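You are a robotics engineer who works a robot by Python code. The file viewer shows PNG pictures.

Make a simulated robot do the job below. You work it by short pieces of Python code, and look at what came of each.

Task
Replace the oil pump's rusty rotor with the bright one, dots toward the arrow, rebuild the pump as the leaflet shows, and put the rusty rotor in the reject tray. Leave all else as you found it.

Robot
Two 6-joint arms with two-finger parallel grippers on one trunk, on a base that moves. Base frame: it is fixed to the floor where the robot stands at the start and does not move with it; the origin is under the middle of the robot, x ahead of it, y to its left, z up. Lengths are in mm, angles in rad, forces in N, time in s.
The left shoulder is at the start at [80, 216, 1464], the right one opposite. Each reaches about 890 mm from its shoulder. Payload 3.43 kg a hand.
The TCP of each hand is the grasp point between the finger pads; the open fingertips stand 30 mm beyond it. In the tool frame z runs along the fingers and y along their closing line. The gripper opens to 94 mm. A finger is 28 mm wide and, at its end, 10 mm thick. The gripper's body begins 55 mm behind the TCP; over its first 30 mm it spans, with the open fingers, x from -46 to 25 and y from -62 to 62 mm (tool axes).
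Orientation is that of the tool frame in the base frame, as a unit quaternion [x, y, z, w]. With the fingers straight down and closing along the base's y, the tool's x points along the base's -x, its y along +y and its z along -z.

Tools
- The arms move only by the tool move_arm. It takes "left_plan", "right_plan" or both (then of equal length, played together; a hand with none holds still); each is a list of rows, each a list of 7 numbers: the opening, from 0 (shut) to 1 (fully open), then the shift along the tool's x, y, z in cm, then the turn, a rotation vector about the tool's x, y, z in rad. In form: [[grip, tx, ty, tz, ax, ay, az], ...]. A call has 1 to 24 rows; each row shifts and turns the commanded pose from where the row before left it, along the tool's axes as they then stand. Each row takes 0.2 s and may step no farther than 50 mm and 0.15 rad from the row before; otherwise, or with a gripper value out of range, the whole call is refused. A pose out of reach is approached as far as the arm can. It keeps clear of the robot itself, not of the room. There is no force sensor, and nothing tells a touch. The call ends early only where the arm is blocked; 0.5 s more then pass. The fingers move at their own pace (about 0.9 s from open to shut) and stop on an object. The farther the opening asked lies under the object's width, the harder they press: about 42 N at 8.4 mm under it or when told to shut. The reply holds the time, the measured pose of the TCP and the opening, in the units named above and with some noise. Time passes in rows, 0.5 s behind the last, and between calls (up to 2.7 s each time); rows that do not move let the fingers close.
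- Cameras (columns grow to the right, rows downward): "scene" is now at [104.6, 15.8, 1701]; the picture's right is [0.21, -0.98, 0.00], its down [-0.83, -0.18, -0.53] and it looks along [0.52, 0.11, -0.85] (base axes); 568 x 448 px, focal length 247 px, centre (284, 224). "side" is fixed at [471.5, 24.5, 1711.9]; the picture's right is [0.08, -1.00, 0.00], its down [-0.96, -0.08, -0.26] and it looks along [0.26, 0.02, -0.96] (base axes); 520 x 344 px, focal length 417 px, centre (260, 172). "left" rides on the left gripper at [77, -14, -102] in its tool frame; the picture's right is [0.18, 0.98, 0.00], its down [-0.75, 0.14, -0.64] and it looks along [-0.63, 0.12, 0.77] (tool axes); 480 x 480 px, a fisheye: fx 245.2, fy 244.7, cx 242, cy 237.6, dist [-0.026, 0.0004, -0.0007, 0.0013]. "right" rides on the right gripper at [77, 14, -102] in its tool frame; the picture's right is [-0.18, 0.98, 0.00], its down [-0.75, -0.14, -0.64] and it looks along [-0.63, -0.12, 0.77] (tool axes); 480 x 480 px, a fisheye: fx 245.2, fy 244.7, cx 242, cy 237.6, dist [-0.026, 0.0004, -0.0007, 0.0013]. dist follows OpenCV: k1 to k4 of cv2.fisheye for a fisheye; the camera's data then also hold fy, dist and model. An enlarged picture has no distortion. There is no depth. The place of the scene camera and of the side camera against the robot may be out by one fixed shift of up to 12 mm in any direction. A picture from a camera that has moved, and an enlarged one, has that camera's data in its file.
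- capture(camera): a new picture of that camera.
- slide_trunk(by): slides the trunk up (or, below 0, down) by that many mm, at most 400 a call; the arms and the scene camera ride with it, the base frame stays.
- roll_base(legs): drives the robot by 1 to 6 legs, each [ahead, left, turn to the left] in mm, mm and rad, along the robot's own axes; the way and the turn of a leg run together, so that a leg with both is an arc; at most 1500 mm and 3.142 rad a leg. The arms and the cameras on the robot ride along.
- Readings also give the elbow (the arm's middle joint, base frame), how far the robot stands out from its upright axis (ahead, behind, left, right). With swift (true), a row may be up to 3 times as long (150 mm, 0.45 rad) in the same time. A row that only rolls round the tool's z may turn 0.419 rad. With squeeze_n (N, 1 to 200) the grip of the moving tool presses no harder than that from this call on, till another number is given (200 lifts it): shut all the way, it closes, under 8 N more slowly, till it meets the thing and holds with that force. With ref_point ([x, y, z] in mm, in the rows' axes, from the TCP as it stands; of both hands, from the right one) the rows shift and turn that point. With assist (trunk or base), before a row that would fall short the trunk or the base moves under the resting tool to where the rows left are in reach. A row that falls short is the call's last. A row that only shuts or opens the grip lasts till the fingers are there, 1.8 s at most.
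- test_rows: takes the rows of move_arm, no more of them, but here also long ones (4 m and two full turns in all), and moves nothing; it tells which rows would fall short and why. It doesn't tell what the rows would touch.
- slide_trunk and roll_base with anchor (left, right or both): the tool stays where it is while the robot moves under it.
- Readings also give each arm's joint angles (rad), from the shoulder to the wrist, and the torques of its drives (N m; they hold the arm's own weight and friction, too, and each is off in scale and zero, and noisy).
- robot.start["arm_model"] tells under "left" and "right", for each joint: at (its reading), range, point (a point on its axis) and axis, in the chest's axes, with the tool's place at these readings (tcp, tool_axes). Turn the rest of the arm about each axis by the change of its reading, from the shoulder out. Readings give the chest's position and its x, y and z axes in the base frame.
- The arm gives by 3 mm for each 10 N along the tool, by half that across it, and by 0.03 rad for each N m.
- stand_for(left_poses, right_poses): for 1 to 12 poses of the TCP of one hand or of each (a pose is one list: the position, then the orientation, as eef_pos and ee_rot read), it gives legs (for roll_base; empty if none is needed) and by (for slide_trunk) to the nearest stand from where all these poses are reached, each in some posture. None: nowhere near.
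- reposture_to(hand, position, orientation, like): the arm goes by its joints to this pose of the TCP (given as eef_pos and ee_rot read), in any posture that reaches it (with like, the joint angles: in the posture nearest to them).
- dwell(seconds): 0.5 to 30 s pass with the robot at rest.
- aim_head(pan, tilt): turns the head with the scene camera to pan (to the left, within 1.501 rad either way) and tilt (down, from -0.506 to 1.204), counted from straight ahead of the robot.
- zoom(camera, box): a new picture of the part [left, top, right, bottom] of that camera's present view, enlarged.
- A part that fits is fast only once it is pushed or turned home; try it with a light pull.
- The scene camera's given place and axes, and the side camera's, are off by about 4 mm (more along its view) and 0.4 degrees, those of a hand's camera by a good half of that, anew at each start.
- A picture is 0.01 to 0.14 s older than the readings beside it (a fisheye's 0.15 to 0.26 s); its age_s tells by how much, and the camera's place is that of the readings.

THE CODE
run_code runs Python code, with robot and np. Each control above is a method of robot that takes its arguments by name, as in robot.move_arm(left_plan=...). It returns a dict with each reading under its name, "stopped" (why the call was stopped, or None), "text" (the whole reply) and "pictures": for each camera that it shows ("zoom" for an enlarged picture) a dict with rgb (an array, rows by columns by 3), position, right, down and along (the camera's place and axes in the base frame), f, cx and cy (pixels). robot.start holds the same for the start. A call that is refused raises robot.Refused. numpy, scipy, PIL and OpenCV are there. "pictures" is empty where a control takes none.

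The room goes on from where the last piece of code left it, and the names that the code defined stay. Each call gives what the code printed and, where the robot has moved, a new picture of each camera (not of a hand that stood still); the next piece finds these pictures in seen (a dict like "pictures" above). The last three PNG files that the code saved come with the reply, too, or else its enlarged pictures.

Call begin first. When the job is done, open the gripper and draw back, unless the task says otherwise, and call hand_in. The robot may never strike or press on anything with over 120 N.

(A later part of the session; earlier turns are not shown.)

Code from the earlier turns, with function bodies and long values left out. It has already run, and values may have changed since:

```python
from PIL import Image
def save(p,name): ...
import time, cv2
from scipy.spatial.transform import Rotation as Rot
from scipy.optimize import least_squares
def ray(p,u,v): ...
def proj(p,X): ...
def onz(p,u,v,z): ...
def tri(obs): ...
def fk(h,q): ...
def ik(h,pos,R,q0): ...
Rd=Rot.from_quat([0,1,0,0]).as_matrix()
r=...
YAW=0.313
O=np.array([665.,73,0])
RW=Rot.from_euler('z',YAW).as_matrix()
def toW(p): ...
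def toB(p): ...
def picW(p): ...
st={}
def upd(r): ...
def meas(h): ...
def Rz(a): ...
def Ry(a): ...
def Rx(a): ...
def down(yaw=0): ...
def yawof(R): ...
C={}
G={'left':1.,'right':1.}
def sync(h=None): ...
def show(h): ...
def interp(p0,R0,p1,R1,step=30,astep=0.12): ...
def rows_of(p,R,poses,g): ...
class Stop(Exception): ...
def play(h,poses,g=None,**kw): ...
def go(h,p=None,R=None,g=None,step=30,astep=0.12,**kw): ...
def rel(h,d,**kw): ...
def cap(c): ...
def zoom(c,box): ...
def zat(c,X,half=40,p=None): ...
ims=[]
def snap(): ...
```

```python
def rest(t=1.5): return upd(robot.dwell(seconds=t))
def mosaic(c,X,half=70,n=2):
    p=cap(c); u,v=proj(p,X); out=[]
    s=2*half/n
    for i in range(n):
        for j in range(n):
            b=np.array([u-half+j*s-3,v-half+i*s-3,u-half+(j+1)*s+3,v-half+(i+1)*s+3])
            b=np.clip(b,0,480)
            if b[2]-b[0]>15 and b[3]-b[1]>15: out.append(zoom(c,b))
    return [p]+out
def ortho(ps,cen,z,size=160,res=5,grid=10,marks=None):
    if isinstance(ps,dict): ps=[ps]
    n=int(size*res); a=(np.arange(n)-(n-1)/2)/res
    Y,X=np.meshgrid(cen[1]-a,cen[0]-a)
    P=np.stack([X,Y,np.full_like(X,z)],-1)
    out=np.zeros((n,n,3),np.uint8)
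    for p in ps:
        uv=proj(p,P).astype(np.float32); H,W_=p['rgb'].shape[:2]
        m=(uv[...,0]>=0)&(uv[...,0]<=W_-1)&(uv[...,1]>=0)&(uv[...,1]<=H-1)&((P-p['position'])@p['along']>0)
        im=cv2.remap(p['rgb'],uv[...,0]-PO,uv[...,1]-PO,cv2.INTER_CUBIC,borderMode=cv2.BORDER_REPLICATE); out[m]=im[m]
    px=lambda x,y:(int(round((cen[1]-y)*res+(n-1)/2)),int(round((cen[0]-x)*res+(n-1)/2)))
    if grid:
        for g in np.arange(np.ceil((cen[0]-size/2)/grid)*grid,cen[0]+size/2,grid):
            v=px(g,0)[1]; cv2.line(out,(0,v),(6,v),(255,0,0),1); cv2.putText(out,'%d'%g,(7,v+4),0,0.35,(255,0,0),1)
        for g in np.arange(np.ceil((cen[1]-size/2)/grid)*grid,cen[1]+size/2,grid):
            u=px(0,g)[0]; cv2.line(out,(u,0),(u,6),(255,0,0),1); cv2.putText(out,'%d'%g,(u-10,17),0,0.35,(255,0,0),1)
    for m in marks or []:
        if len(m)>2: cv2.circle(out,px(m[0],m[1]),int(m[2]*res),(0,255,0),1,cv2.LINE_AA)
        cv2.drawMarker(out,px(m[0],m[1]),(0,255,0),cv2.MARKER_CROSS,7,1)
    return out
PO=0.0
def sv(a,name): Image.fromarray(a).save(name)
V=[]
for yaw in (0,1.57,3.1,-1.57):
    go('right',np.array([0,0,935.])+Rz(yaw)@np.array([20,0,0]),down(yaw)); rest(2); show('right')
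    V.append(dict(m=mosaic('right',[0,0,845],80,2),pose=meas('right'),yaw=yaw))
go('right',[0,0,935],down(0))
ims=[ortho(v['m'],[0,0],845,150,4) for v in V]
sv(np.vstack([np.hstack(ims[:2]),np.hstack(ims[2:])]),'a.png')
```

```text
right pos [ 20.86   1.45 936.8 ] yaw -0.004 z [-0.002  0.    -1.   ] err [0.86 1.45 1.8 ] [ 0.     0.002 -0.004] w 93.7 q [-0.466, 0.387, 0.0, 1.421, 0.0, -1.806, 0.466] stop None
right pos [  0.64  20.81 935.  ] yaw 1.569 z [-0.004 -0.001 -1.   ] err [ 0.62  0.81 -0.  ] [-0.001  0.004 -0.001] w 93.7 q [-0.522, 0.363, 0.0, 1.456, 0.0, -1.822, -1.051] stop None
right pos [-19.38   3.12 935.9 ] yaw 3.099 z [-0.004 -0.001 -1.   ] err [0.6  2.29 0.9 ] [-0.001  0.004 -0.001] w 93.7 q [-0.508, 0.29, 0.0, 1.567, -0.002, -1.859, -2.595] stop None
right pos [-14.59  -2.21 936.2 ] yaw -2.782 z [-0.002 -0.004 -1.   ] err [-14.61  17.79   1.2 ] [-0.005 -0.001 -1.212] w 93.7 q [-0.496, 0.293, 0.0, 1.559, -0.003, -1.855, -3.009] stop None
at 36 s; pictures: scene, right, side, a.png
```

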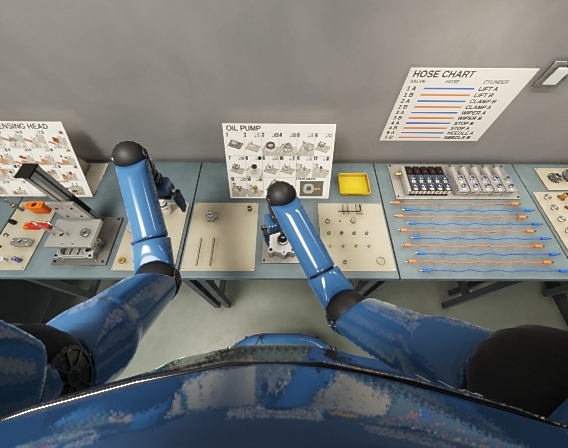

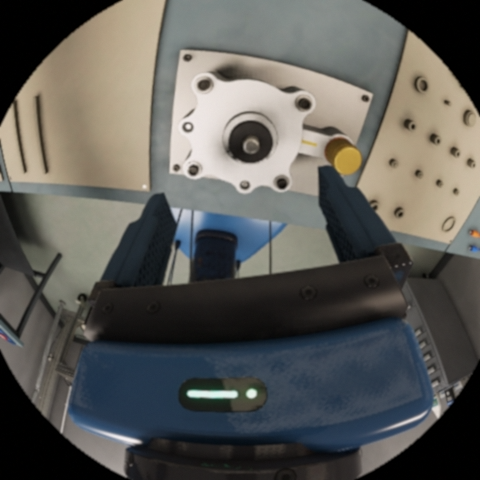

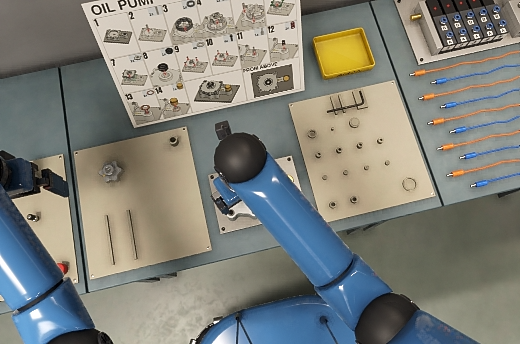

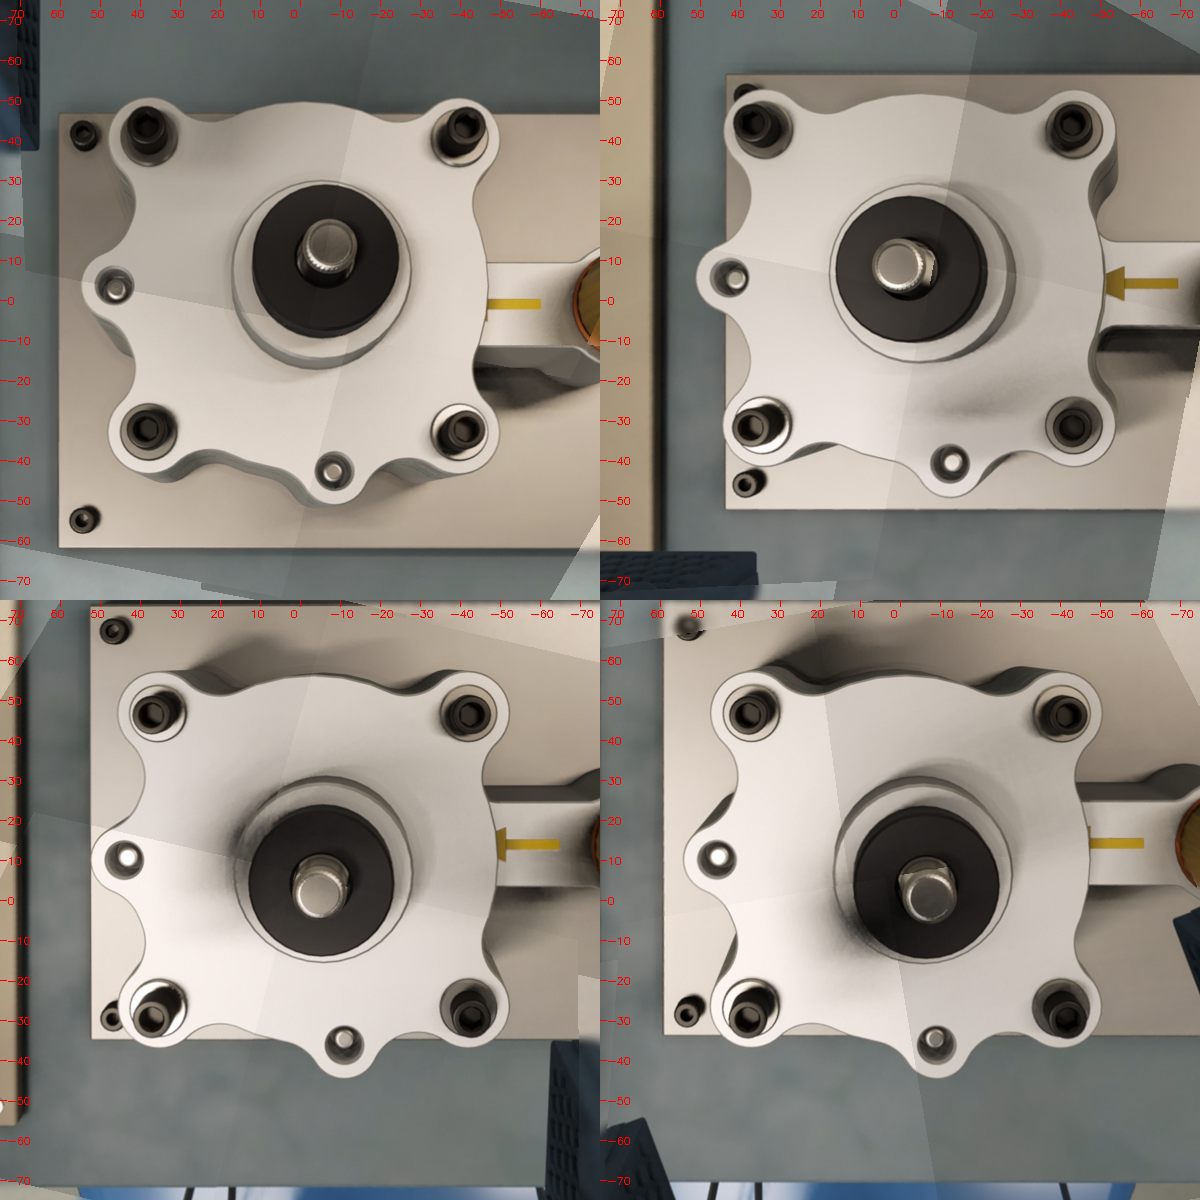

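```python
print(st['text'][:600])
def play(h,poses,g=None,tol=8,**kw):
    if g is not None: G[h]=g
    for i in range(0,len(poses),24):
        ch=poses[i:i+24]
        r=upd(robot.move_arm(**{h+'_plan':rows_of(*C[h],ch,G[h])},**kw))
        C[h]=ch[-1]
        p,R=meas(h); e=np.linalg.norm(p-C[h][0]); er=np.linalg.norm(Rot.from_matrix(R@C[h][1].T).as_rotvec())
        head=r['text'].split('clock:')[0].strip()
        if head: print('NOTE',head)
        if r['stopped'] or e>tol or er>0.12:
            print('STOPPED',r['stopped'],e,er); show(h); sync(h); raise Stop(r['stopped'])
    return r
def uyaw(h):
    # unwrapped yaw of a down-pointing tool
    q=st[h+'_joint angles']; est=(-q[0]-q[6]) if h=='right' else (q[0]+q[6])
    y=yawof(C[h][1]); return y+2*np.pi*np.round((est-y)/(2*np.pi))
def goy(h,p=None,yaw=None,g=None,step=30,astep=0.14,**kw):
    p0=C[h][0]; p=p0 if p is None else np.asarray(p,float); y0=uyaw(h); yaw=y0 if yaw is None else yaw
    tilt=Rot.from_matrix(C[h][1]@down(y0).T).as_rotvec()
    n=int(max(1,np.ceil(np.linalg.norm(p-p0)/step),np.ceil((abs(yaw-y0)+np.linalg.norm(tilt))/astep)))
    return play(h,[(p0+(p-p0)*i/n,Rot.from_rotvec(tilt*(1-i/n)).as_matrix()@down(y0+(yaw-y0)*i/n)) for i in range(1,n+1)],g,**kw)
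rest(1);sync('right'); print(uyaw('right'))
goy('right',[0,-20,935],-1.57); rest(2); show('right')
V.append(dict(m=mosaic('right',[0,0,845],80,2),pose=meas('right'),yaw=-1.57))
goy('right',[70,-20,935],0); rest(2); show('right')
V.append(dict(m=mosaic('right',[0,0,845],80,2),pose=meas('right'),yaw=0))
goy('right',[-50,0,935],0); rest(2); show('right')
V.append(dict(m=mosaic('right',[0,0,845],70,2),pose=meas('right'),yaw=0))
ims=[ortho(v['m'],[0,0],845,150,4) for v in V[4:]]
sv(np.vstack([np.hstack(ims[:2]),np.hstack([ims[2],ims[2]*0])]),'a.png')
```

```text
clock: 35.7
left_eef_pos: [602.2, 443.2, 1001.3]
left_ee_rot: [-0.155, 0.988, -0.001, 0.0]
left_grip_width: 94.2
left_joint angles: [0.325, 0.445, 0.0, 1.534, 0.0, -1.981, -0.325]
left_joint torques: [2.8, 17.04, 1.02, 6.73, -0.07, -0.04, -0.09]
left_elbow: [354.5, 260.5, 1112.4]
right_eef_pos: [650.9, 68.1, 936.3]
right_ee_rot: [0.944, 0.33, -0.001, 0.002]
right_grip_width: 93.7
right_joint angles: [-0.497, 0.295, 0.0, 1.557, -0.003, -1.855, -3.007]
right_joint torques: [-0.33, 20.12, 0.49, 6.13, -0.06, -0.05, -0.02]
right_elbow: [432.9, -159.9, 1087.8]
right hand out of reach, approached as 
3.501182221546525
right pos [  0.5 -21.5 935.4] yaw -1.566 z [ 0.002 -0.003 -1.   ] err [ 0.5 -1.5  0.4] [-0.003 -0.002  0.004] w 93.7 q [-0.445, 0.305, 0.0, 1.541, -0.005, -1.845, 2.002] stop None
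right pos [ 69.94 -20.32 936.  ] yaw 0.008 z [ 0.002 -0.    -1.   ] err [-0.06 -0.32  1.  ] [-0.    -0.002  0.008] w 93.7 q [-0.387, 0.494, 0.0, 1.25, -0.002, -1.742, 0.377] stop None
right pos [-49.81  -2.9  935.8 ] yaw 0.008 z [ 0.  0. -1.] err [ 0.19 -2.9   0.8 ] [0.    0.    0.008] w 93.7 q [-0.534, 0.208, 0.0, 1.679, -0.002, -1.883, 0.524] stop None
at 55 s; pictures: scene, right, side, a.png
```

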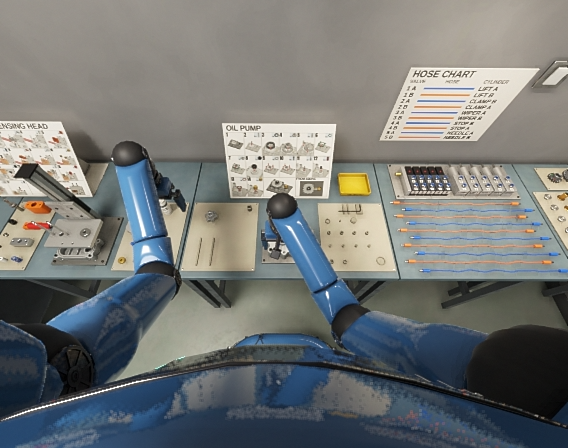

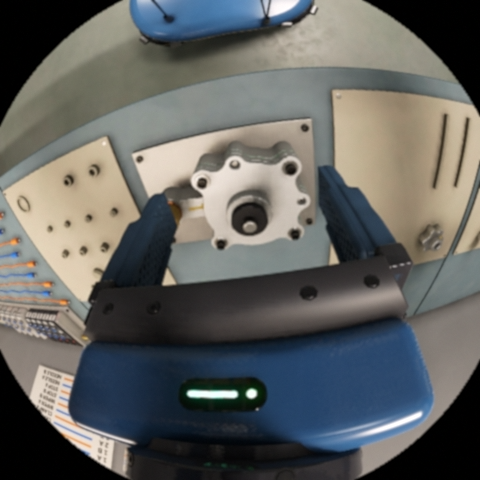

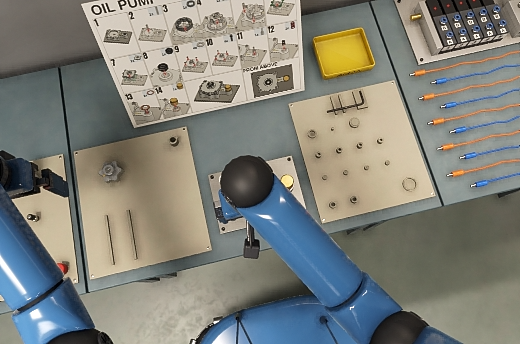

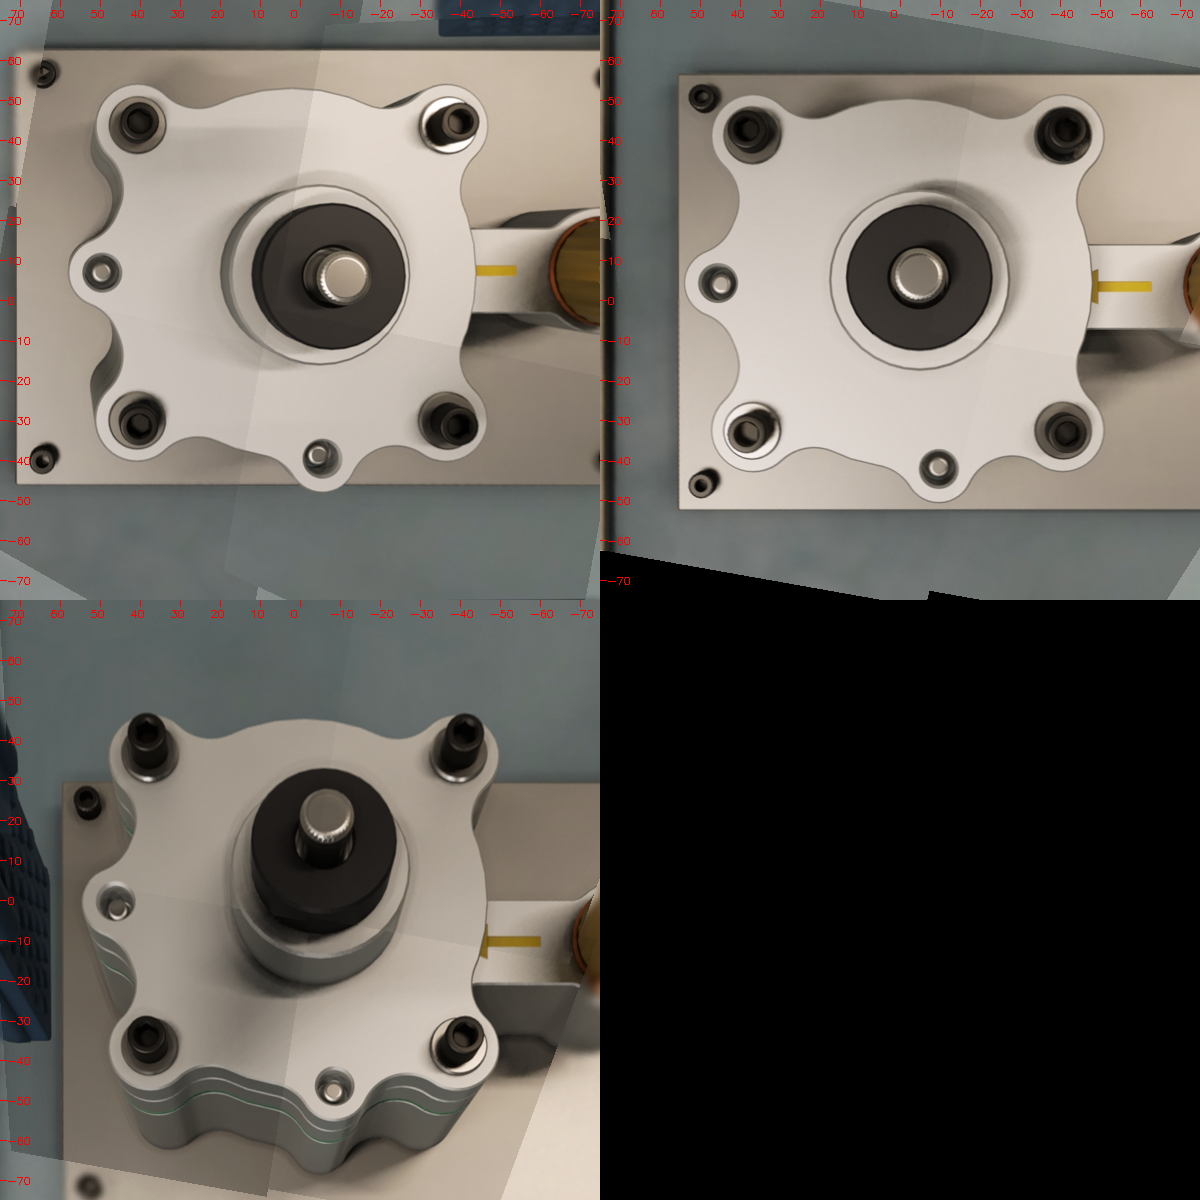

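```python
def unortho(u,v,cen,z,size,res):
    n=int(size*res); return np.array([cen[0]-(v-(n-1)/2)/res,cen[1]-(u-(n-1)/2)/res,z])
clicks=[
dict(sh=(331,243),dL=(117,290),dN=(333,472),pFL=(83,131),pNL=(83,521),FL=(146,124),FR=(467,125),NL=(147,431),NR=(466,432)),
dict(sh=(298,265),dL=(136,279),dN=(353,462),pNL=(144,485),FL=(152,123),FR=(472,124),NL=(152,428),NR=(472,428)),
dict(sh=(320,295),dL=(128,257),dN=(344,439),pFL=(114,31),FL=(151,115),FR=(469,115),NL=(151,420),NR=(471,420)),
dict(sh=(331,298),dL=(119,257),dN=(335,438),pNL=(88,415),FL=(150,115),FR=(469,116),NL=(150,420),NR=(470,421)),
dict(sh=(345,278),dL=(101,272),dN=(318,455),pFL=(44,73),pNL=(44,461),FL=(139,121),FR=(461,122),NL=(139,426),NR=(459,426)),
dict(sh=(318,275),dL=(121,285),dN=(339,467),pFL=(101,96),pNL=(101,486),FL=(148,129),FR=(469,130),NL=(149,433),NR=(468,433)),
dict(sh=(327,213),dL=(117,309),dN=(333,491),pFL=(86,200),FL=(147,131),FR=(465,131),NL=(147,437),NR=(466,437))]
def camR(p): return np.stack([p['right'],p['down'],p['along']],1)
# nominal mounts (camera in tool frame)
mounts=[(v['pose'][1].T@(v['m'][0]['position']-v['pose'][0]),v['pose'][1].T@camR(v['m'][0])) for v in V]
print(np.array([m[0] for m in mounts]))
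MT={'right':(np.mean([m[0] for m in mounts],0),Rot.from_matrix([m[1] for m in mounts]).mean().as_matrix())}
print(MT)
obs=[]
for i,c in enumerate(clicks):
    p=V[i]['m'][0]
    for k,(u,v) in c.items():
        d=unortho(u,v,[0,0],845,150,4)-p['position']; d=camR(p).T@d; obs.append((i,k,d/np.linalg.norm(d)))
names=list(clicks[0].keys())
def BA(obs,views,names,X0,sv_=0.4,sr=0.002,so=0.2):
    nv=len(views)
    def f(x):
        dt=x[:3];dR=Rot.from_rotvec(x[3:6]).as_matrix(); dv=x[6:6+6*nv].reshape(nv,6); X=x[6+6*nv:].reshape(-1,3)
        r=[]
        for i,k,d in obs:
            p=views[i];R=camR(p); o=p['position']+R@dt+dv[i,:3]; dd=Rot.from_rotvec(dv[i,3:]).apply(R@dR@d)
            e=X[names.index(k)]-o; r.append((e-dd*(e@dd))/so)
        return np.r_[np.ravel(r),dt/2.5,x[3:6]/0.005,(dv[:,:3]/sv_).ravel(),(dv[:,3:]/sr).ravel()]
    s=least_squares(f,np.r_[np.zeros(6+6*nv),np.ravel(X0)],x_scale='jac')
    cov=np.linalg.inv(s.jac.T@s.jac); return s,np.sqrt(np.diag(cov))
X0=[unortho(*clicks[5][k],[0,0],845,150,4) for k in names]
s,sig=BA(obs,[v['m'][0] for v in V],names,X0)
print('mount',s.x[:3],s.x[3:6]*1000,sig[:3],sig[3:6]*1000); print(s.x[6:48].reshape(7,6)*[1,1,1,1e3,1e3,1e3])
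for k,X,e in zip(names,s.x[48:].reshape(-1,3),sig[48:].reshape(-1,3)): print(k,X,e)
print(np.std(s.fun[:3*len(obs)])*.2)
```

```text
[[  75.513   13.701 -101.547]
 [  77.059   12.912 -103.687]
 [  78.361   15.381 -103.211]
 [  77.916   14.439 -101.806]
 [  78.269   14.445 -102.821]
 [  76.645   13.856 -102.856]
 [  76.564   15.059 -101.3  ]]
{'right': (array([  77.189,   14.256, -102.461]), array([[-0.183, -0.753, -0.632],
       [ 0.983, -0.141, -0.117],
       [-0.   , -0.642,  0.766]]))}
mount [0.596 1.472 1.254] [ 1.203 -3.474 -0.42 ] [0.354 1.65  1.939] [1.772 2.675 3.092]
[[-0.252 -0.05  -0.2    0.46   2.086  0.155]
 [-0.031 -0.23   0.033 -1.684 -0.074  0.815]
 [-0.059  0.133  0.125  0.62   0.356 -0.693]
 [ 0.088  0.294 -0.061  0.831  0.624  0.597]
 [ 0.077 -0.476  0.023 -0.114 -0.92   0.404]
 [ 0.068  0.281 -0.245 -0.43  -0.486 -0.763]
 [ 0.108  0.048  0.326  0.336 -2.219 -0.82 ]]
sh [  6.386  -5.277 868.366] [0.224 0.22  2.727]
dL [  6.334  46.926 835.011] [0.305 0.385 2.83 ]
dN [-41.641  -9.915 834.87 ] [0.352 0.289 2.818]
pFL [ 67.802  63.655 794.122] [0.61  0.577 3.068]
pNL [-54.579  63.801 795.406] [0.522 0.564 3.035]
FL [ 44.471  37.711 845.193] [0.395 0.378 2.813]
FR [ 44.102 -42.052 845.518] [0.388 0.391 2.818]
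NL [-31.757  37.833 844.834] [0.339 0.359 2.786]
NR [-31.945 -42.096 844.818] [0.348 0.359 2.789]
0.12615162405065158
at 55 s; pictures: none, as the robot has not moved
```

```python
for sv_,sr in ((0.02,0.0001),(0.2,0.0001),(0.02,0.002),(0.4,0.002)):
    s2,_=BA(obs,[v['m'][0] for v in V],names,X0,sv_,sr); print(sv_,sr,np.std(s2.fun[:3*len(obs)])*.2,s2.x[:3],s2.x[3:6]*1e3,s2.x[48:51])
cmdp=[[20,0,935],[0,20,935],[-20,.8,935],None,[0,-20,935],[70,-20,935],[-50,0,935]]
for v,c in zip(V,cmdp):
    p=v['m'][0]; R=camR(p)@MT['right'][1].T; t=p['position']-R@MT['right'][0]
    if c is not None: print((t-c).round(2),(v['pose'][0]-c).round(2),(Rot.from_matrix(R@down(v['yaw']).T).as_rotvec()*1e3).round(1),(Rot.from_matrix(v['pose'][1]@down(v['yaw']).T).as_rotvec()*1e3).round(1))
print(st['text'])
```

```text
0.02 0.0001 0.2848221941842985 [ 0.741 -1.107  2.348] [-3.781 -5.064  1.331] [  6.397  -5.319 865.047]
0.2 0.0001 0.14031904536313902 [0.663 0.848 1.149] [-0.151 -4.34   0.581] [  6.381  -5.3   867.215]
0.02 0.002 0.1336424867267535 [0.734 1.296 1.138] [ 0.14  -4.668  0.7  ] [  6.384  -5.293 868.289]
0.4 0.002 0.12615162405065158 [0.596 1.472 1.254] [ 1.203 -3.474 -0.42 ] [  6.386  -5.277 868.366]
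[2.65 0.75 0.99] [0.86 1.45 1.8 ] [-1.1  0.9 -3.8] [ 0.3  2.  -3.7]
[2.17 0.92 1.22] [ 0.64  0.81 -0.  ] [-0.8  3.5 -2.3] [-0.7  4.4 -1.2]
[2.23 0.81 1.22] [0.62 2.32 0.9 ] [-4.2 -0.6 -0.1] [-1.3  4.3 -0.6]
[ 0.87 -0.42  0.74] [ 0.5 -1.5  0.4] [-2.9 -2.2  7.2] [-3.2 -2.4  4.4]
[ 0.66 -0.77  1.54] [-0.06 -0.32  1.  ] [-0.7 -3.7  8.1] [-0.3 -2.   8.4]
[ 1.07 -2.19 -0.15] [ 0.19 -2.9   0.8 ] [-0.1 -2.8  7.4] [0.  0.  8.4]
clock: 55.3
left_eef_pos: [602.3, 443.2, 1001.3]
left_ee_rot: [-0.155, 0.988, -0.001, 0.0]
left_grip_width: 94.2
left_joint angles: [0.325, 0.445, 0.0, 1.534, 0.0, -1.981, -0.325]
left_joint torques: [2.88, 17.01, 1.32, 6.83, -0.07, -0.05, -0.1]
left_elbow: [356.9, 263.8, 1113.5]
right_eef_pos: [618.5, 54.9, 935.8]
right_ee_rot: [-0.16, 0.987, 0.0, 0.0]
right_grip_width: 93.7
right_joint angles: [-0.534, 0.208, 0.0, 1.679, -0.002, -1.883, 0.524]
right_joint torques: [0.31, 17.44, 0.63, 5.93, 0.07, -0.05, -0.03]
right_elbow: [409.7, -177.3, 1077.4]
trunk travel left (down, up): [-756.0, 84.0]
robot x, y, heading: [190.5, -84.1, 0.309]
stands out: [599.0, 377.0, 436.0, 375.0]
chest position: [193.5, -80.6, 1424.8]
chest axes: [[0.9522, 0.3054, -0.0003], [-0.3054, 0.9522, -0.0001], [0.0002, 0.0002, 1.0]]
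head pan, tilt: [0.002, 1.052]
at 55 s; pictures: none, as the robot has not moved
```

```python
goy('right',[20,-130,935],0); rest(1)
F=[]
for g in (1.0,0.5,0.0):
    go('right',g=g); rest(1)
    w=st['right_grip_width']; p=cap('right'); R=camR(p)@MT['right'][1].T; t=p['position']-R@MT['right'][0]
    zs_=[zat('right',t+R@np.array([0,sg*w/2,15]),40,p) for sg in (-1,1)]
    F.append((w,t,R,zs_)); print(w)
sv(np.vstack([np.hstack([z['rgb'] for z in f[3]]) for f in F[:2]]),'a.png'); save(F[2][3][0],'b.png')
```

```text
93.7
46.6
0.0
at 63 s; pictures: scene, right, side, a.png, b.png
```

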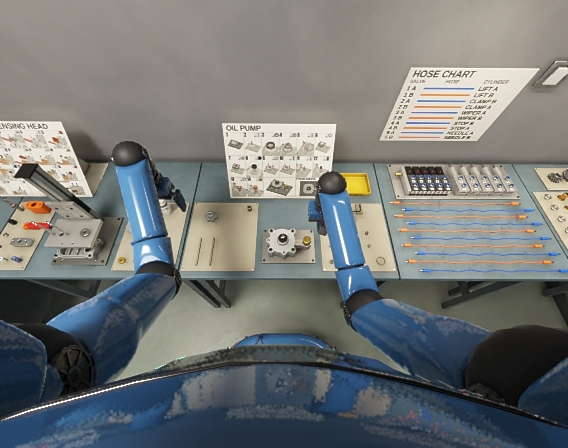

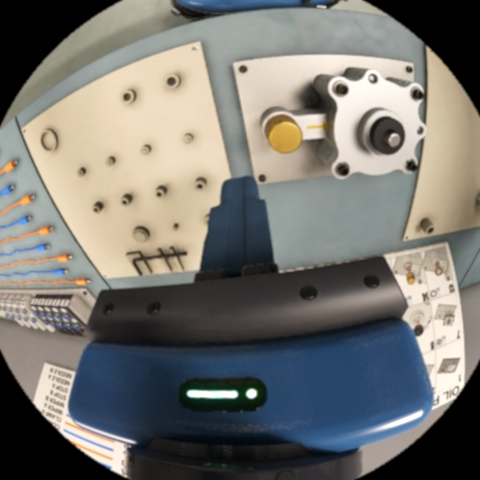

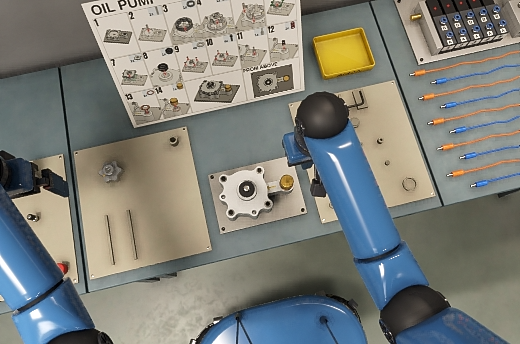

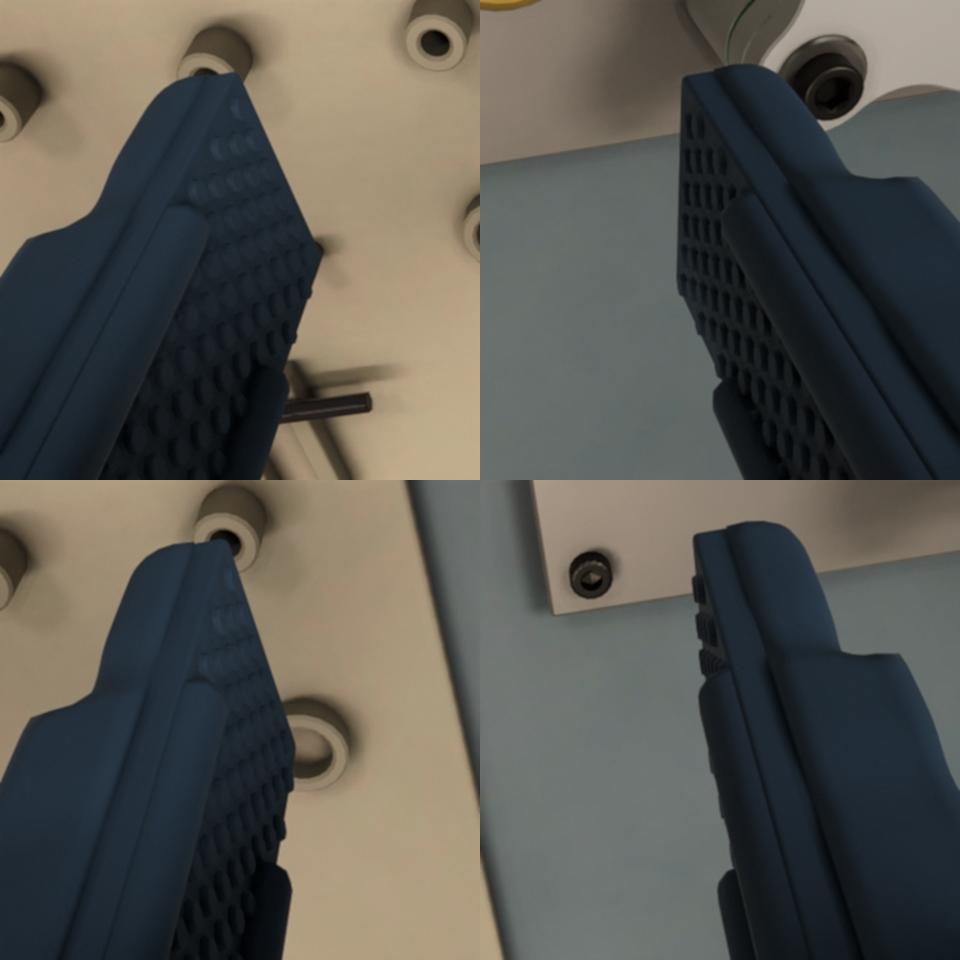

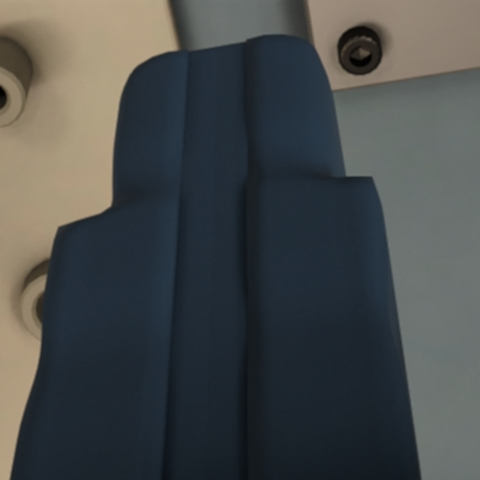

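```python
fo=[(0,0,+1,(237,73)),(0,0,-1,(322,253)),(0,1,+1,(203,77)),(0,1,-1,(198,290)),(1,0,+1,(228,61)),(1,0,-1,(296,268)),(1,1,+1,(215,55))]
fobs=[]
for i,j,sx,(u,v) in fo:
    z=F[i][3][j]; o,d=ray(z,u,v); fobs.append((F[i][0],(-1,1)[j],sx,camR(z).T@d))
z=F[2][3][0]; o,d=ray(z,217,46); fobs.append((0,0,1,camR(z).T@d))
def BA2(obs,views,names,X0,fobs,h,sv_=0.25,sr=0.0012,so=0.2):
    nv=len(views); mt,mR=MT[h]
    def f(x):
        dt=x[:3];dR=Rot.from_rotvec(x[3:6]).as_matrix(); a,dl=x[6:8]; dv=x[8:8+6*nv].reshape(nv,6); X=x[8+6*nv:].reshape(-1,3)
        r=[]
        for i,k,d in obs:
            p=views[i];R=camR(p); o=p['position']+R@dt+dv[i,:3]; dd=Rot.from_rotvec(dv[i,3:]).apply(R@dR@d)
            e=X[names.index(k)]-o; r.append((e-dd*(e@dd))/so)
        for w,sy,sx,d in fobs:
            e=np.array([sx*a,sy*(w/2+dl),30])-(mt+mR@dt); dd=mR@dR@d; r.append((e-dd*(e@dd))/so)
        return np.r_[np.ravel(r),dt/2.5,x[3:6]/0.005,(dv[:,:3]/sv_).ravel(),(dv[:,3:]/sr).ravel()]
    s=least_squares(f,np.r_[np.zeros(6),12,0,np.zeros(6*nv),np.ravel(X0)],x_scale='jac')
    cov=np.linalg.pinv(s.jac.T@s.jac); return s,np.sqrt(np.diag(cov))
MT['right']=(np.array([77.,14,-102]),MT['right'][1])
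s,sig=BA2(obs,[v['m'][0] for v in V],names,X0,fobs,'right')
print('mount',s.x[:3],s.x[3:6]*1000,s.x[6:8],sig[:8]); print(s.x[8:50].reshape(7,6)*[1,1,1,1e3,1e3,1e3])
for k,X,e in zip(names,s.x[50:].reshape(-1,3),sig[50:].reshape(-1,3)): print(k,X,e)
print(s.fun[3*len(obs):3*len(obs)+24].reshape(-1,3)*.2)
print(MT['right'][0]+MT['right'][1]@s.x[:3])
```

```text
mount [ 0.248 -0.016  2.542] [ 0.285 -2.071 -2.425] [13.606  0.666] [0.233 0.25  0.498 0.002 0.002 0.001 0.094 0.147]
[[-0.281  0.11  -0.174  0.739  1.899  0.283]
 [-0.166 -0.234 -0.03  -1.467  0.618  0.669]
 [-0.103  0.002  0.106  0.06   0.481 -0.349]
 [ 0.041  0.12  -0.023  0.362  0.254  0.395]
 [ 0.221 -0.367  0.037 -0.801 -1.223  0.48 ]
 [ 0.173  0.33  -0.149  0.686 -0.66  -0.458]
 [ 0.114  0.039  0.233  0.356 -1.672 -0.409]]
sh [  6.378  -5.308 866.021] [0.153 0.148 0.461]
dL [  6.194  47.022 832.636] [0.183 0.248 0.609]
dN [-41.745 -10.076 832.556] [0.227 0.176 0.59 ]
pFL [ 67.73   63.915 791.786] [0.384 0.365 0.97 ]
pNL [-54.846  63.733 793.167] [0.343 0.364 0.98 ]
FL [ 44.455  37.888 842.817] [0.244 0.233 0.594]
FR [ 44.276 -42.07  843.201] [0.242 0.239 0.601]
NL [-31.969  37.811 842.483] [0.212 0.224 0.545]
NR [-31.948 -42.301 842.529] [0.213 0.227 0.552]
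[[ 0.156  0.071  0.091]
 [-0.429 -0.206 -0.409]
 [-0.137 -0.073 -0.073]
 [ 0.526 -0.083  0.353]
 [ 0.238 -0.132  0.092]
 [-0.034 -0.053 -0.022]
 [-0.044 -0.18   0.004]
 [-0.163  0.161 -0.053]]
[  75.362   13.948 -100.041]
at 63 s; pictures: none, as the robot has not moved
```

```python
CAL={'right':(s.x[:3].copy(),Rot.from_rotvec(s.x[3:6]).as_matrix())}
PUMP=dict(zip(names,s.x[50:].reshape(-1,3)))
def fix(p,c):
    q=dict(p)
    if c in MT:
        R=camR(p); Rt=R@MT[c][1].T; U,_,Vt=np.linalg.svd(Rt); Rt=U@Vt
        q['tool']=(p['position']-Rt@MT[c][0],Rt)
    if c in CAL:
        dt,dR=CAL[c]; q['position']=p['position']+R@dt; R2=R@dR
        q['right'],q['down'],q['along']=R2.T
    return q
def cap(c): return fix(picW(robot.capture(camera=c)['pictures'][c]),c)
def zoom(c,box): return fix(picW(robot.zoom(camera=c,box=[int(round(b)) for b in box])['pictures']['zoom']),c)
for v in V: v['m']=[fix(p,'right') for p in v['m']]
def tcp(h): return cap(h)['tool']
def trim(h,p=None,R=None,n=2,t=1.2,tol=0.25,verbose=True):
    # bring the camera-measured TCP onto the target (free air only)
    p=C[h][0].copy() if p is None else np.asarray(p,float); R=C[h][1].copy() if R is None else R
    for i in range(n+1):
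        rest(t); m=tcp(h); e=m[0]-p; er=Rot.from_matrix(m[1]@R.T).as_rotvec()
        if i==n or (np.linalg.norm(e)<tol and np.linalg.norm(er)<0.003): break
        C[h]=m; go(h,p,R)
    if verbose: print('trim',h,i,e.round(2),(er*1e3).round(1))
    return m
go('right',g=1); goy('right',[140,-265,900],0); trim('right'); show('right')
K=[mosaic('right',[150,-270,795],75,2)]
goy('right',[130,-250,900],1.57); trim('right')
K.append(mosaic('right',[150,-270,795],75,2))
goy('right',[130,-290,900],-1.57); trim('right')
K.append(mosaic('right',[150,-270,795],75,2))
ims=[ortho(m,[155,-270],797,120,5) for m in K]
sv(np.vstack([np.hstack(ims[:2]),np.hstack([ims[2],ims[2]*0])]),'a.png')
```

```text
trim right 2 [ 1.57  0.12 -0.95] [-0.7  4.7 -1.3]
right pos [ 138.62 -264.74  899.3 ] yaw 0.000 z [-0.006  0.003 -1.   ] err [-1.38  0.26 -0.7 ] [0.003 0.006 0.   ] w 93.4 q [0.084, 0.625, 0.0, 0.911, 0.0, -1.539, -0.086] stop None
trim right 2 [ 0.78 -1.61  0.33] [ 3.3 -5.4  7.7]
trim right 2 [-0.47  0.13  1.37] [ 0.1 -1.3  0.3]
at 88 s; pictures: scene, right, side, a.png
```

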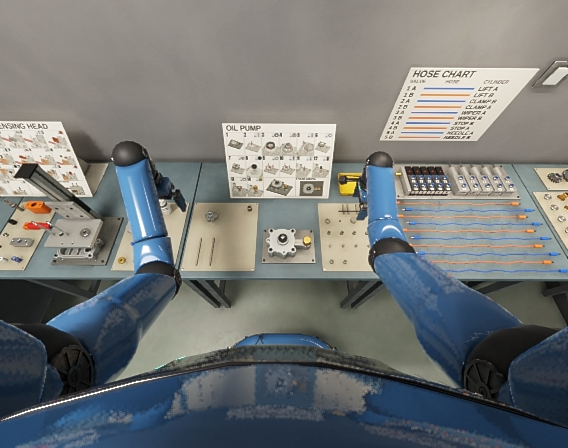

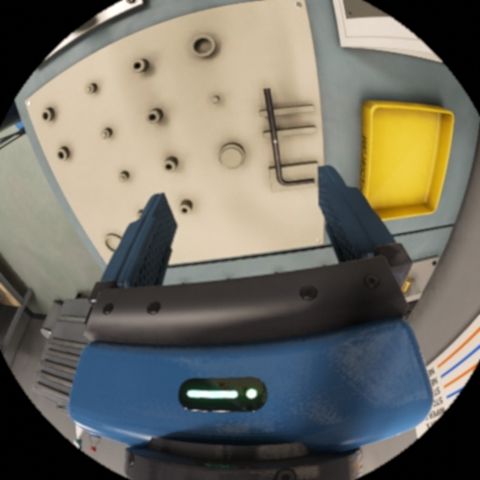

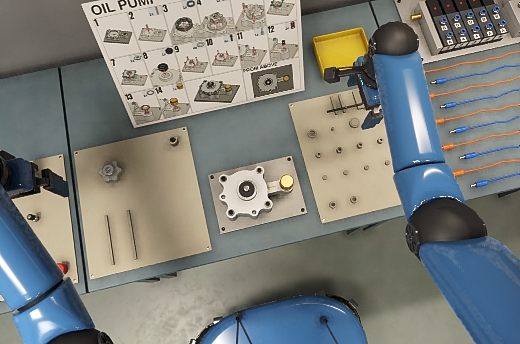

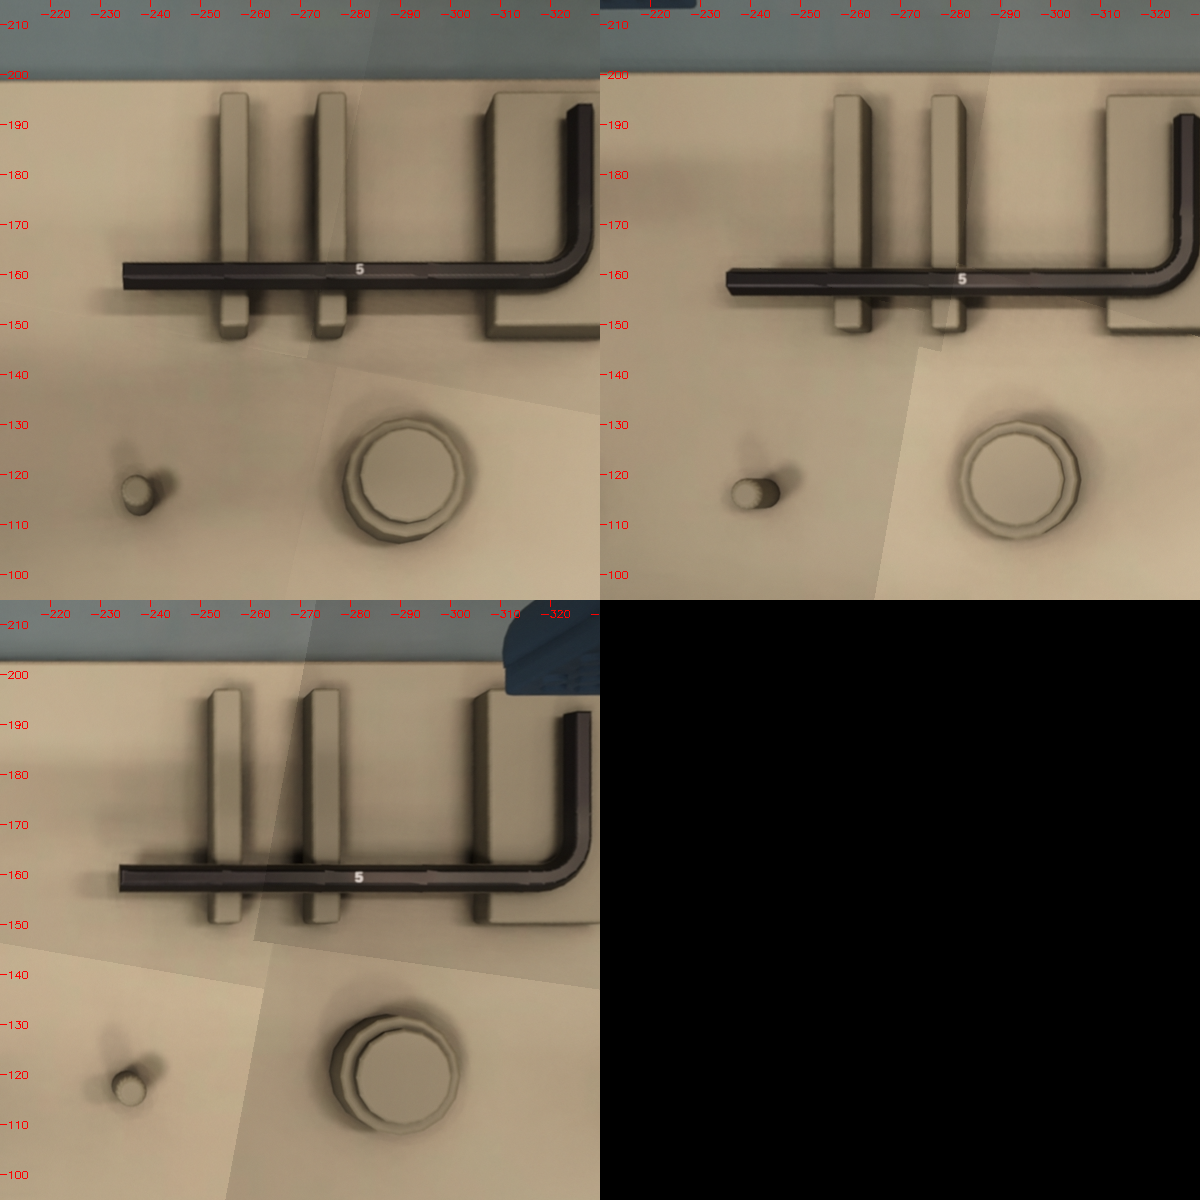

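```python
goy('right',[0,-120,900],0); rest(2)
def rep(tag):
    m=tcp('right'); print(tag,(m[0]-C['right'][0]).round(2),(Rot.from_matrix(m[1]@C['right'][1].T).as_rotvec()*1e3).round(1),'abs',m[0].round(2),st['chest position'],st['chest axes'][2][:2])
rep('start')
for i in range(2):
    go('right'); rest(1.5); rep('zero')
for ax in range(3):
    for sgn in (1,1,1,1,-1,-1,-1,-1):
        d=np.zeros(3); d[ax]=0.4*sgn; rel('right',d); rest(1); rep('%d %+d'%(ax,sgn))
```

```text
start [-0.58  0.08 -1.32] [-1.4 -4.7 -0.8] abs [  -0.58 -119.92  898.68] [193.3, -79.3, 1424.5] [0.0002, 0.0001]
zero [-0.58  0.08 -1.32] [-1.4 -4.7 -0.8] abs [  -0.58 -119.92  898.68] [193.2, -79.3, 1424.5] [0.0002, 0.0001]
zero [-0.57  0.09 -1.31] [-1.4 -4.7 -0.8] abs [  -0.57 -119.91  898.69] [193.2, -79.3, 1424.5] [0.0002, 0.0001]
0 +1 [-0.97  0.09 -1.32] [-1.4 -4.7 -0.8] abs [  -0.57 -119.91  898.68] [193.2, -79.3, 1424.5] [0.0002, 0.0001]
0 +1 [-1.38  0.08 -1.32] [-1.4 -4.7 -0.8] abs [  -0.58 -119.92  898.68] [193.2, -79.3, 1424.5] [0.0002, 0.0001]
0 +1 [-0.9   0.45 -0.08] [-0.2 -5.3  0.3] abs [   0.3  -119.55  899.92] [193.2, -79.3, 1424.5] [0.0002, 0.0001]
0 +1 [-1.3   0.46 -0.08] [-0.2 -5.4  0.3] abs [   0.3  -119.54  899.92] [193.2, -79.3, 1424.5] [0.0002, 0.0001]
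0 -1 [-0.9   0.46 -0.08] [-0.2 -5.4  0.3] abs [   0.3  -119.54  899.92] [193.2, -79.3, 1424.5] [0.0002, 0.0001]
0 -1 [-0.5   0.45 -0.08] [-0.3 -5.3  0.3] abs [   0.3  -119.55  899.92] [193.2, -79.3, 1424.5] [0.0002, 0.0001]
0 -1 [-0.1   0.45 -0.08] [-0.3 -5.4  0.3] abs [   0.3  -119.55  899.92] [193.2, -79.3, 1424.5] [0.0002, 0.0001]
0 -1 [-1.1   1.59 -0.48] [-0.8 -5.3 -1. ] abs [  -1.1  -118.41  899.52] [193.2, -79.3, 1424.5] [0.0002, 0.0001]
1 +1 [-0.97  0.61  0.34] [-0.3 -4.4 -1.3] abs [  -0.97 -118.99  900.34] [193.3, -79.2, 1424.5] [0.0002, 0.0001]
1 +1 [-0.97  0.21  0.24] [-0.3 -4.4 -1.3] abs [  -0.97 -118.99  900.24] [193.2, -79.3, 1424.5] [0.0002, 0.0001]
1 +1 [ 0.7   0.8  -0.14] [-0.2 -3.3 -0.3] abs [   0.7  -118.    899.86] [193.2, -79.3, 1424.5] [0.0002, 0.0001]
1 +1 [ 0.66  0.3  -0.15] [-0.2 -3.3 -0.3] abs [   0.66 -118.1   899.85] [193.2, -79.3, 1424.5] [0.0002, 0.0001]
1 -1 [ 0.67  0.71 -0.14] [-0.2 -3.3 -0.3] abs [   0.67 -118.09  899.86] [193.2, -79.3, 1424.5] [0.0002, 0.0001]
1 -1 [ 0.67  1.11 -0.14] [-0.2 -3.3 -0.3] abs [   0.67 -118.09  899.86] [193.2, -79.3, 1424.5] [0.0002, 0.0001]
1 -1 [-0.29  0.26 -0.32] [-0.9 -4.8 -1.1] abs [  -0.29 -119.34  899.68] [193.2, -79.3, 1424.5] [0.0002, 0.0001]
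1 -1 [-0.29  0.65 -0.32] [-0.9 -4.8 -1.2] abs [  -0.29 -119.35  899.68] [193.2, -79.3, 1424.5] [0.0002, 0.0001]
2 +1 [-0.28  0.66 -0.71] [-0.9 -4.8 -1.1] abs [  -0.28 -119.34  899.69] [193.2, -79.3, 1424.5] [0.0002, 0.0001]
2 +1 [-0.29  0.66 -1.12] [-0.9 -4.8 -1.1] abs [  -0.29 -119.34  899.68] [193.2, -79.3, 1424.5] [0.0002, 0.0001]
2 +1 [-0.47  0.44  0.81] [-0.3 -4.   0.2] abs [  -0.47 -119.56  902.01] [193.2, -79.2, 1424.5] [0.0002, 0.0001]
2 +1 [-0.57  0.47  0.41] [-0.3 -4.   0.2] abs [  -0.57 -119.53  902.01] [193.2, -79.3, 1424.5] [0.0002, 0.0001]
2 -1 [-0.57  0.47  0.81] [-0.3 -4.   0.2] abs [  -0.57 -119.53  902.01] [193.2, -79.3, 1424.5] [0.0002, 0.0001]
2 -1 [-0.8  -1.04 -0.95] [-0.1 -4.5 -0.3] abs [  -0.8  -121.04  899.85] [193.2, -79.3, 1424.5] [0.0002, 0.0001]
2 -1 [-0.8  -1.04 -0.56] [-0.1 -4.4 -0.3] abs [  -0.8  -121.04  899.84] [193.2, -79.3, 1424.5] [0.0002, 0.0001]
2 -1 [-0.8  -1.04 -0.16] [-0.1 -4.4 -0.3] abs [  -0.8  -121.04  899.84] [193.2, -79.3, 1424.5] [0.0002, 0.0001]
at 130 s; pictures: scene, right, side
```

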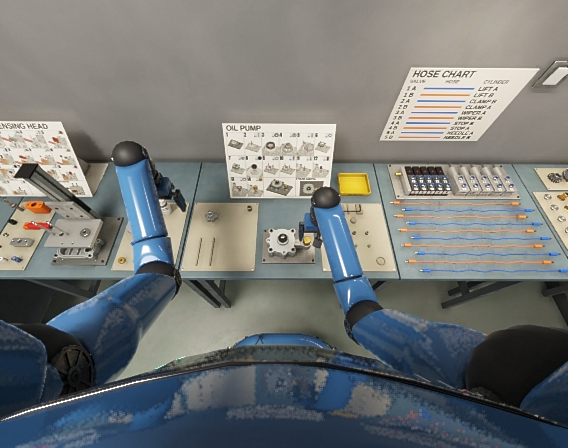

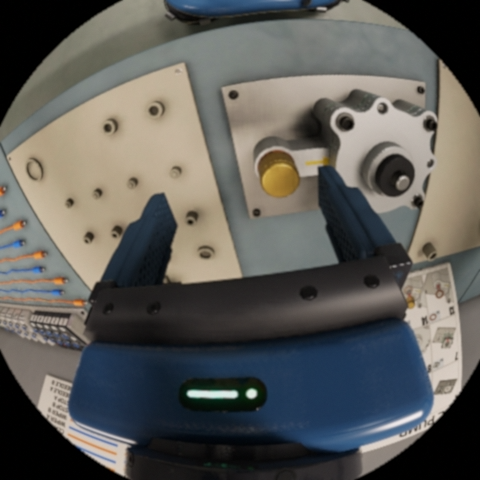

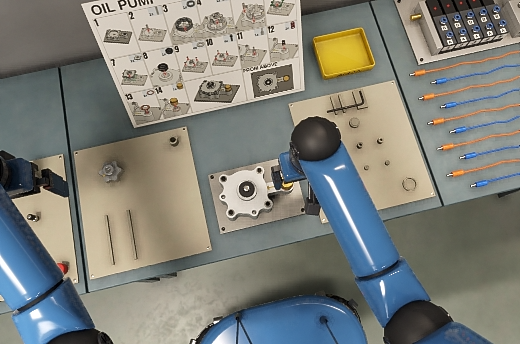

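```python
box=[255,140,335,220]
g=lambda a: cv2.cvtColor(a['rgb'],cv2.COLOR_RGB2GRAY).astype(np.float32)
z0=zoom('right',box); save(z0,'a.png')
def shift(z):
    T=g(z0)[110:290,60:240]; r=cv2.matchTemplate(g(z),T,cv2.TM_CCOEFF_NORMED); _,_,_,(u,v)=cv2.minMaxLoc(r)
    du=0.5*(r[v,u-1]-r[v,u+1])/(r[v,u-1]-2*r[v,u]+r[v,u+1]); dv=0.5*(r[v-1,u]-r[v+1,u])/(r[v-1,u]-2*r[v,u]+r[v+1,u])
    return (onz(z0,150,200,840)-onz(z0,150+u+du-60,200+v+dv-110,840))[:2]
c0=C['right'][0].copy()
for ax in range(2):
    for sgn in (1,1,1,1,-1,-1,-1,-1):
        d=np.zeros(3); d[ax]=0.4*sgn; rel('right',d); rest(1); z=zoom('right',box)
        print((C['right'][0]-c0).round(2),'img',shift(z).round(2),'rep',(z['position']-z0['position']).round(2))
for d in ([20,0,0],[-20,0,0],[0,20,0],[0,-20,0],[0,0,20]):
    rel('right',d);rel('right',-np.array(d)); rest(2); z=zoom('right',box)
    print(d,'img',shift(z).round(2),'rep',(z['position']-z0['position']).round(2),st['chest position'])
```

```text
[0.4 0.  0. ] img [0.1  0.02] rep [ 0.25  0.13 -0.3 ]
[0.8 0.  0. ] img [0.04 0.  ] rep [ 0.22  0.03 -0.4 ]
[1.2 0.  0. ] img [0.05 0.  ] rep [ 0.22  0.03 -0.4 ]
[1.6 0.  0. ] img [ 1.16 -0.01] rep [ 2.14  1.09 -0.1 ]
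[1.2 0.  0. ] img [0.69 0.18] rep [1.63 1.15 0.4 ]
[0.8 0.  0. ] img [0.76 0.18] rep [1.63 1.15 0.4 ]
[0.4 0.  0. ] img [-0.22  0.2 ] rep [-0.86  0.91 -1.2 ]
[0. 0. 0.] img [-0.21  0.2 ] rep [-0.86  0.91 -1.2 ]
[0.  0.4 0. ] img [-0.2  0.2] rep [-0.86  0.91 -1.2 ]
[0.  0.8 0. ] img [-0.2  0.2] rep [-0.86  0.91 -1.2 ]
[0.  1.2 0. ] img [-0.51  1.27] rep [-0.06  2.43 -0.4 ]
[0.  1.6 0. ] img [-0.42  1.3 ] rep [ 0.16  2.47 -0.4 ]
[0.  1.2 0. ] img [-0.43  1.3 ] rep [ 0.16  2.47 -0.4 ]
[0.  0.8 0. ] img [-0.43  1.29] rep [ 0.16  2.47 -0.4 ]
[0.  0.4 0. ] img [-0.37  0.34] rep [ 0.23  2.02 -0.  ]
[0. 0. 0.] img [-0.35  0.36] rep [ 0.23  2.02 -0.  ]
[20, 0, 0] img [-0.15 -0.08] rep [0.63 0.32 0.4 ] [194.4, -80.0, 1424.1]
[-20, 0, 0] img [-0.03  0.1 ] rep [ 1.28  1.69 -0.2 ] [194.4, -80.0, 1424.1]
[0, 20, 0] img [-0.91  0.07] rep [0.15 0.79 0.9 ] [194.4, -81.3, 1424.8]
[0, -20, 0] img [-0.26 -0.46] rep [ 0.09  0.92 -0.3 ] [193.9, -80.2, 1424.4]
[0, 0, 20] img [-0.55 -0.33] rep [-0.2   1.01 -0.3 ] [193.9, -80.3, 1424.4]
at 168 s; pictures: scene, side, a.png
```

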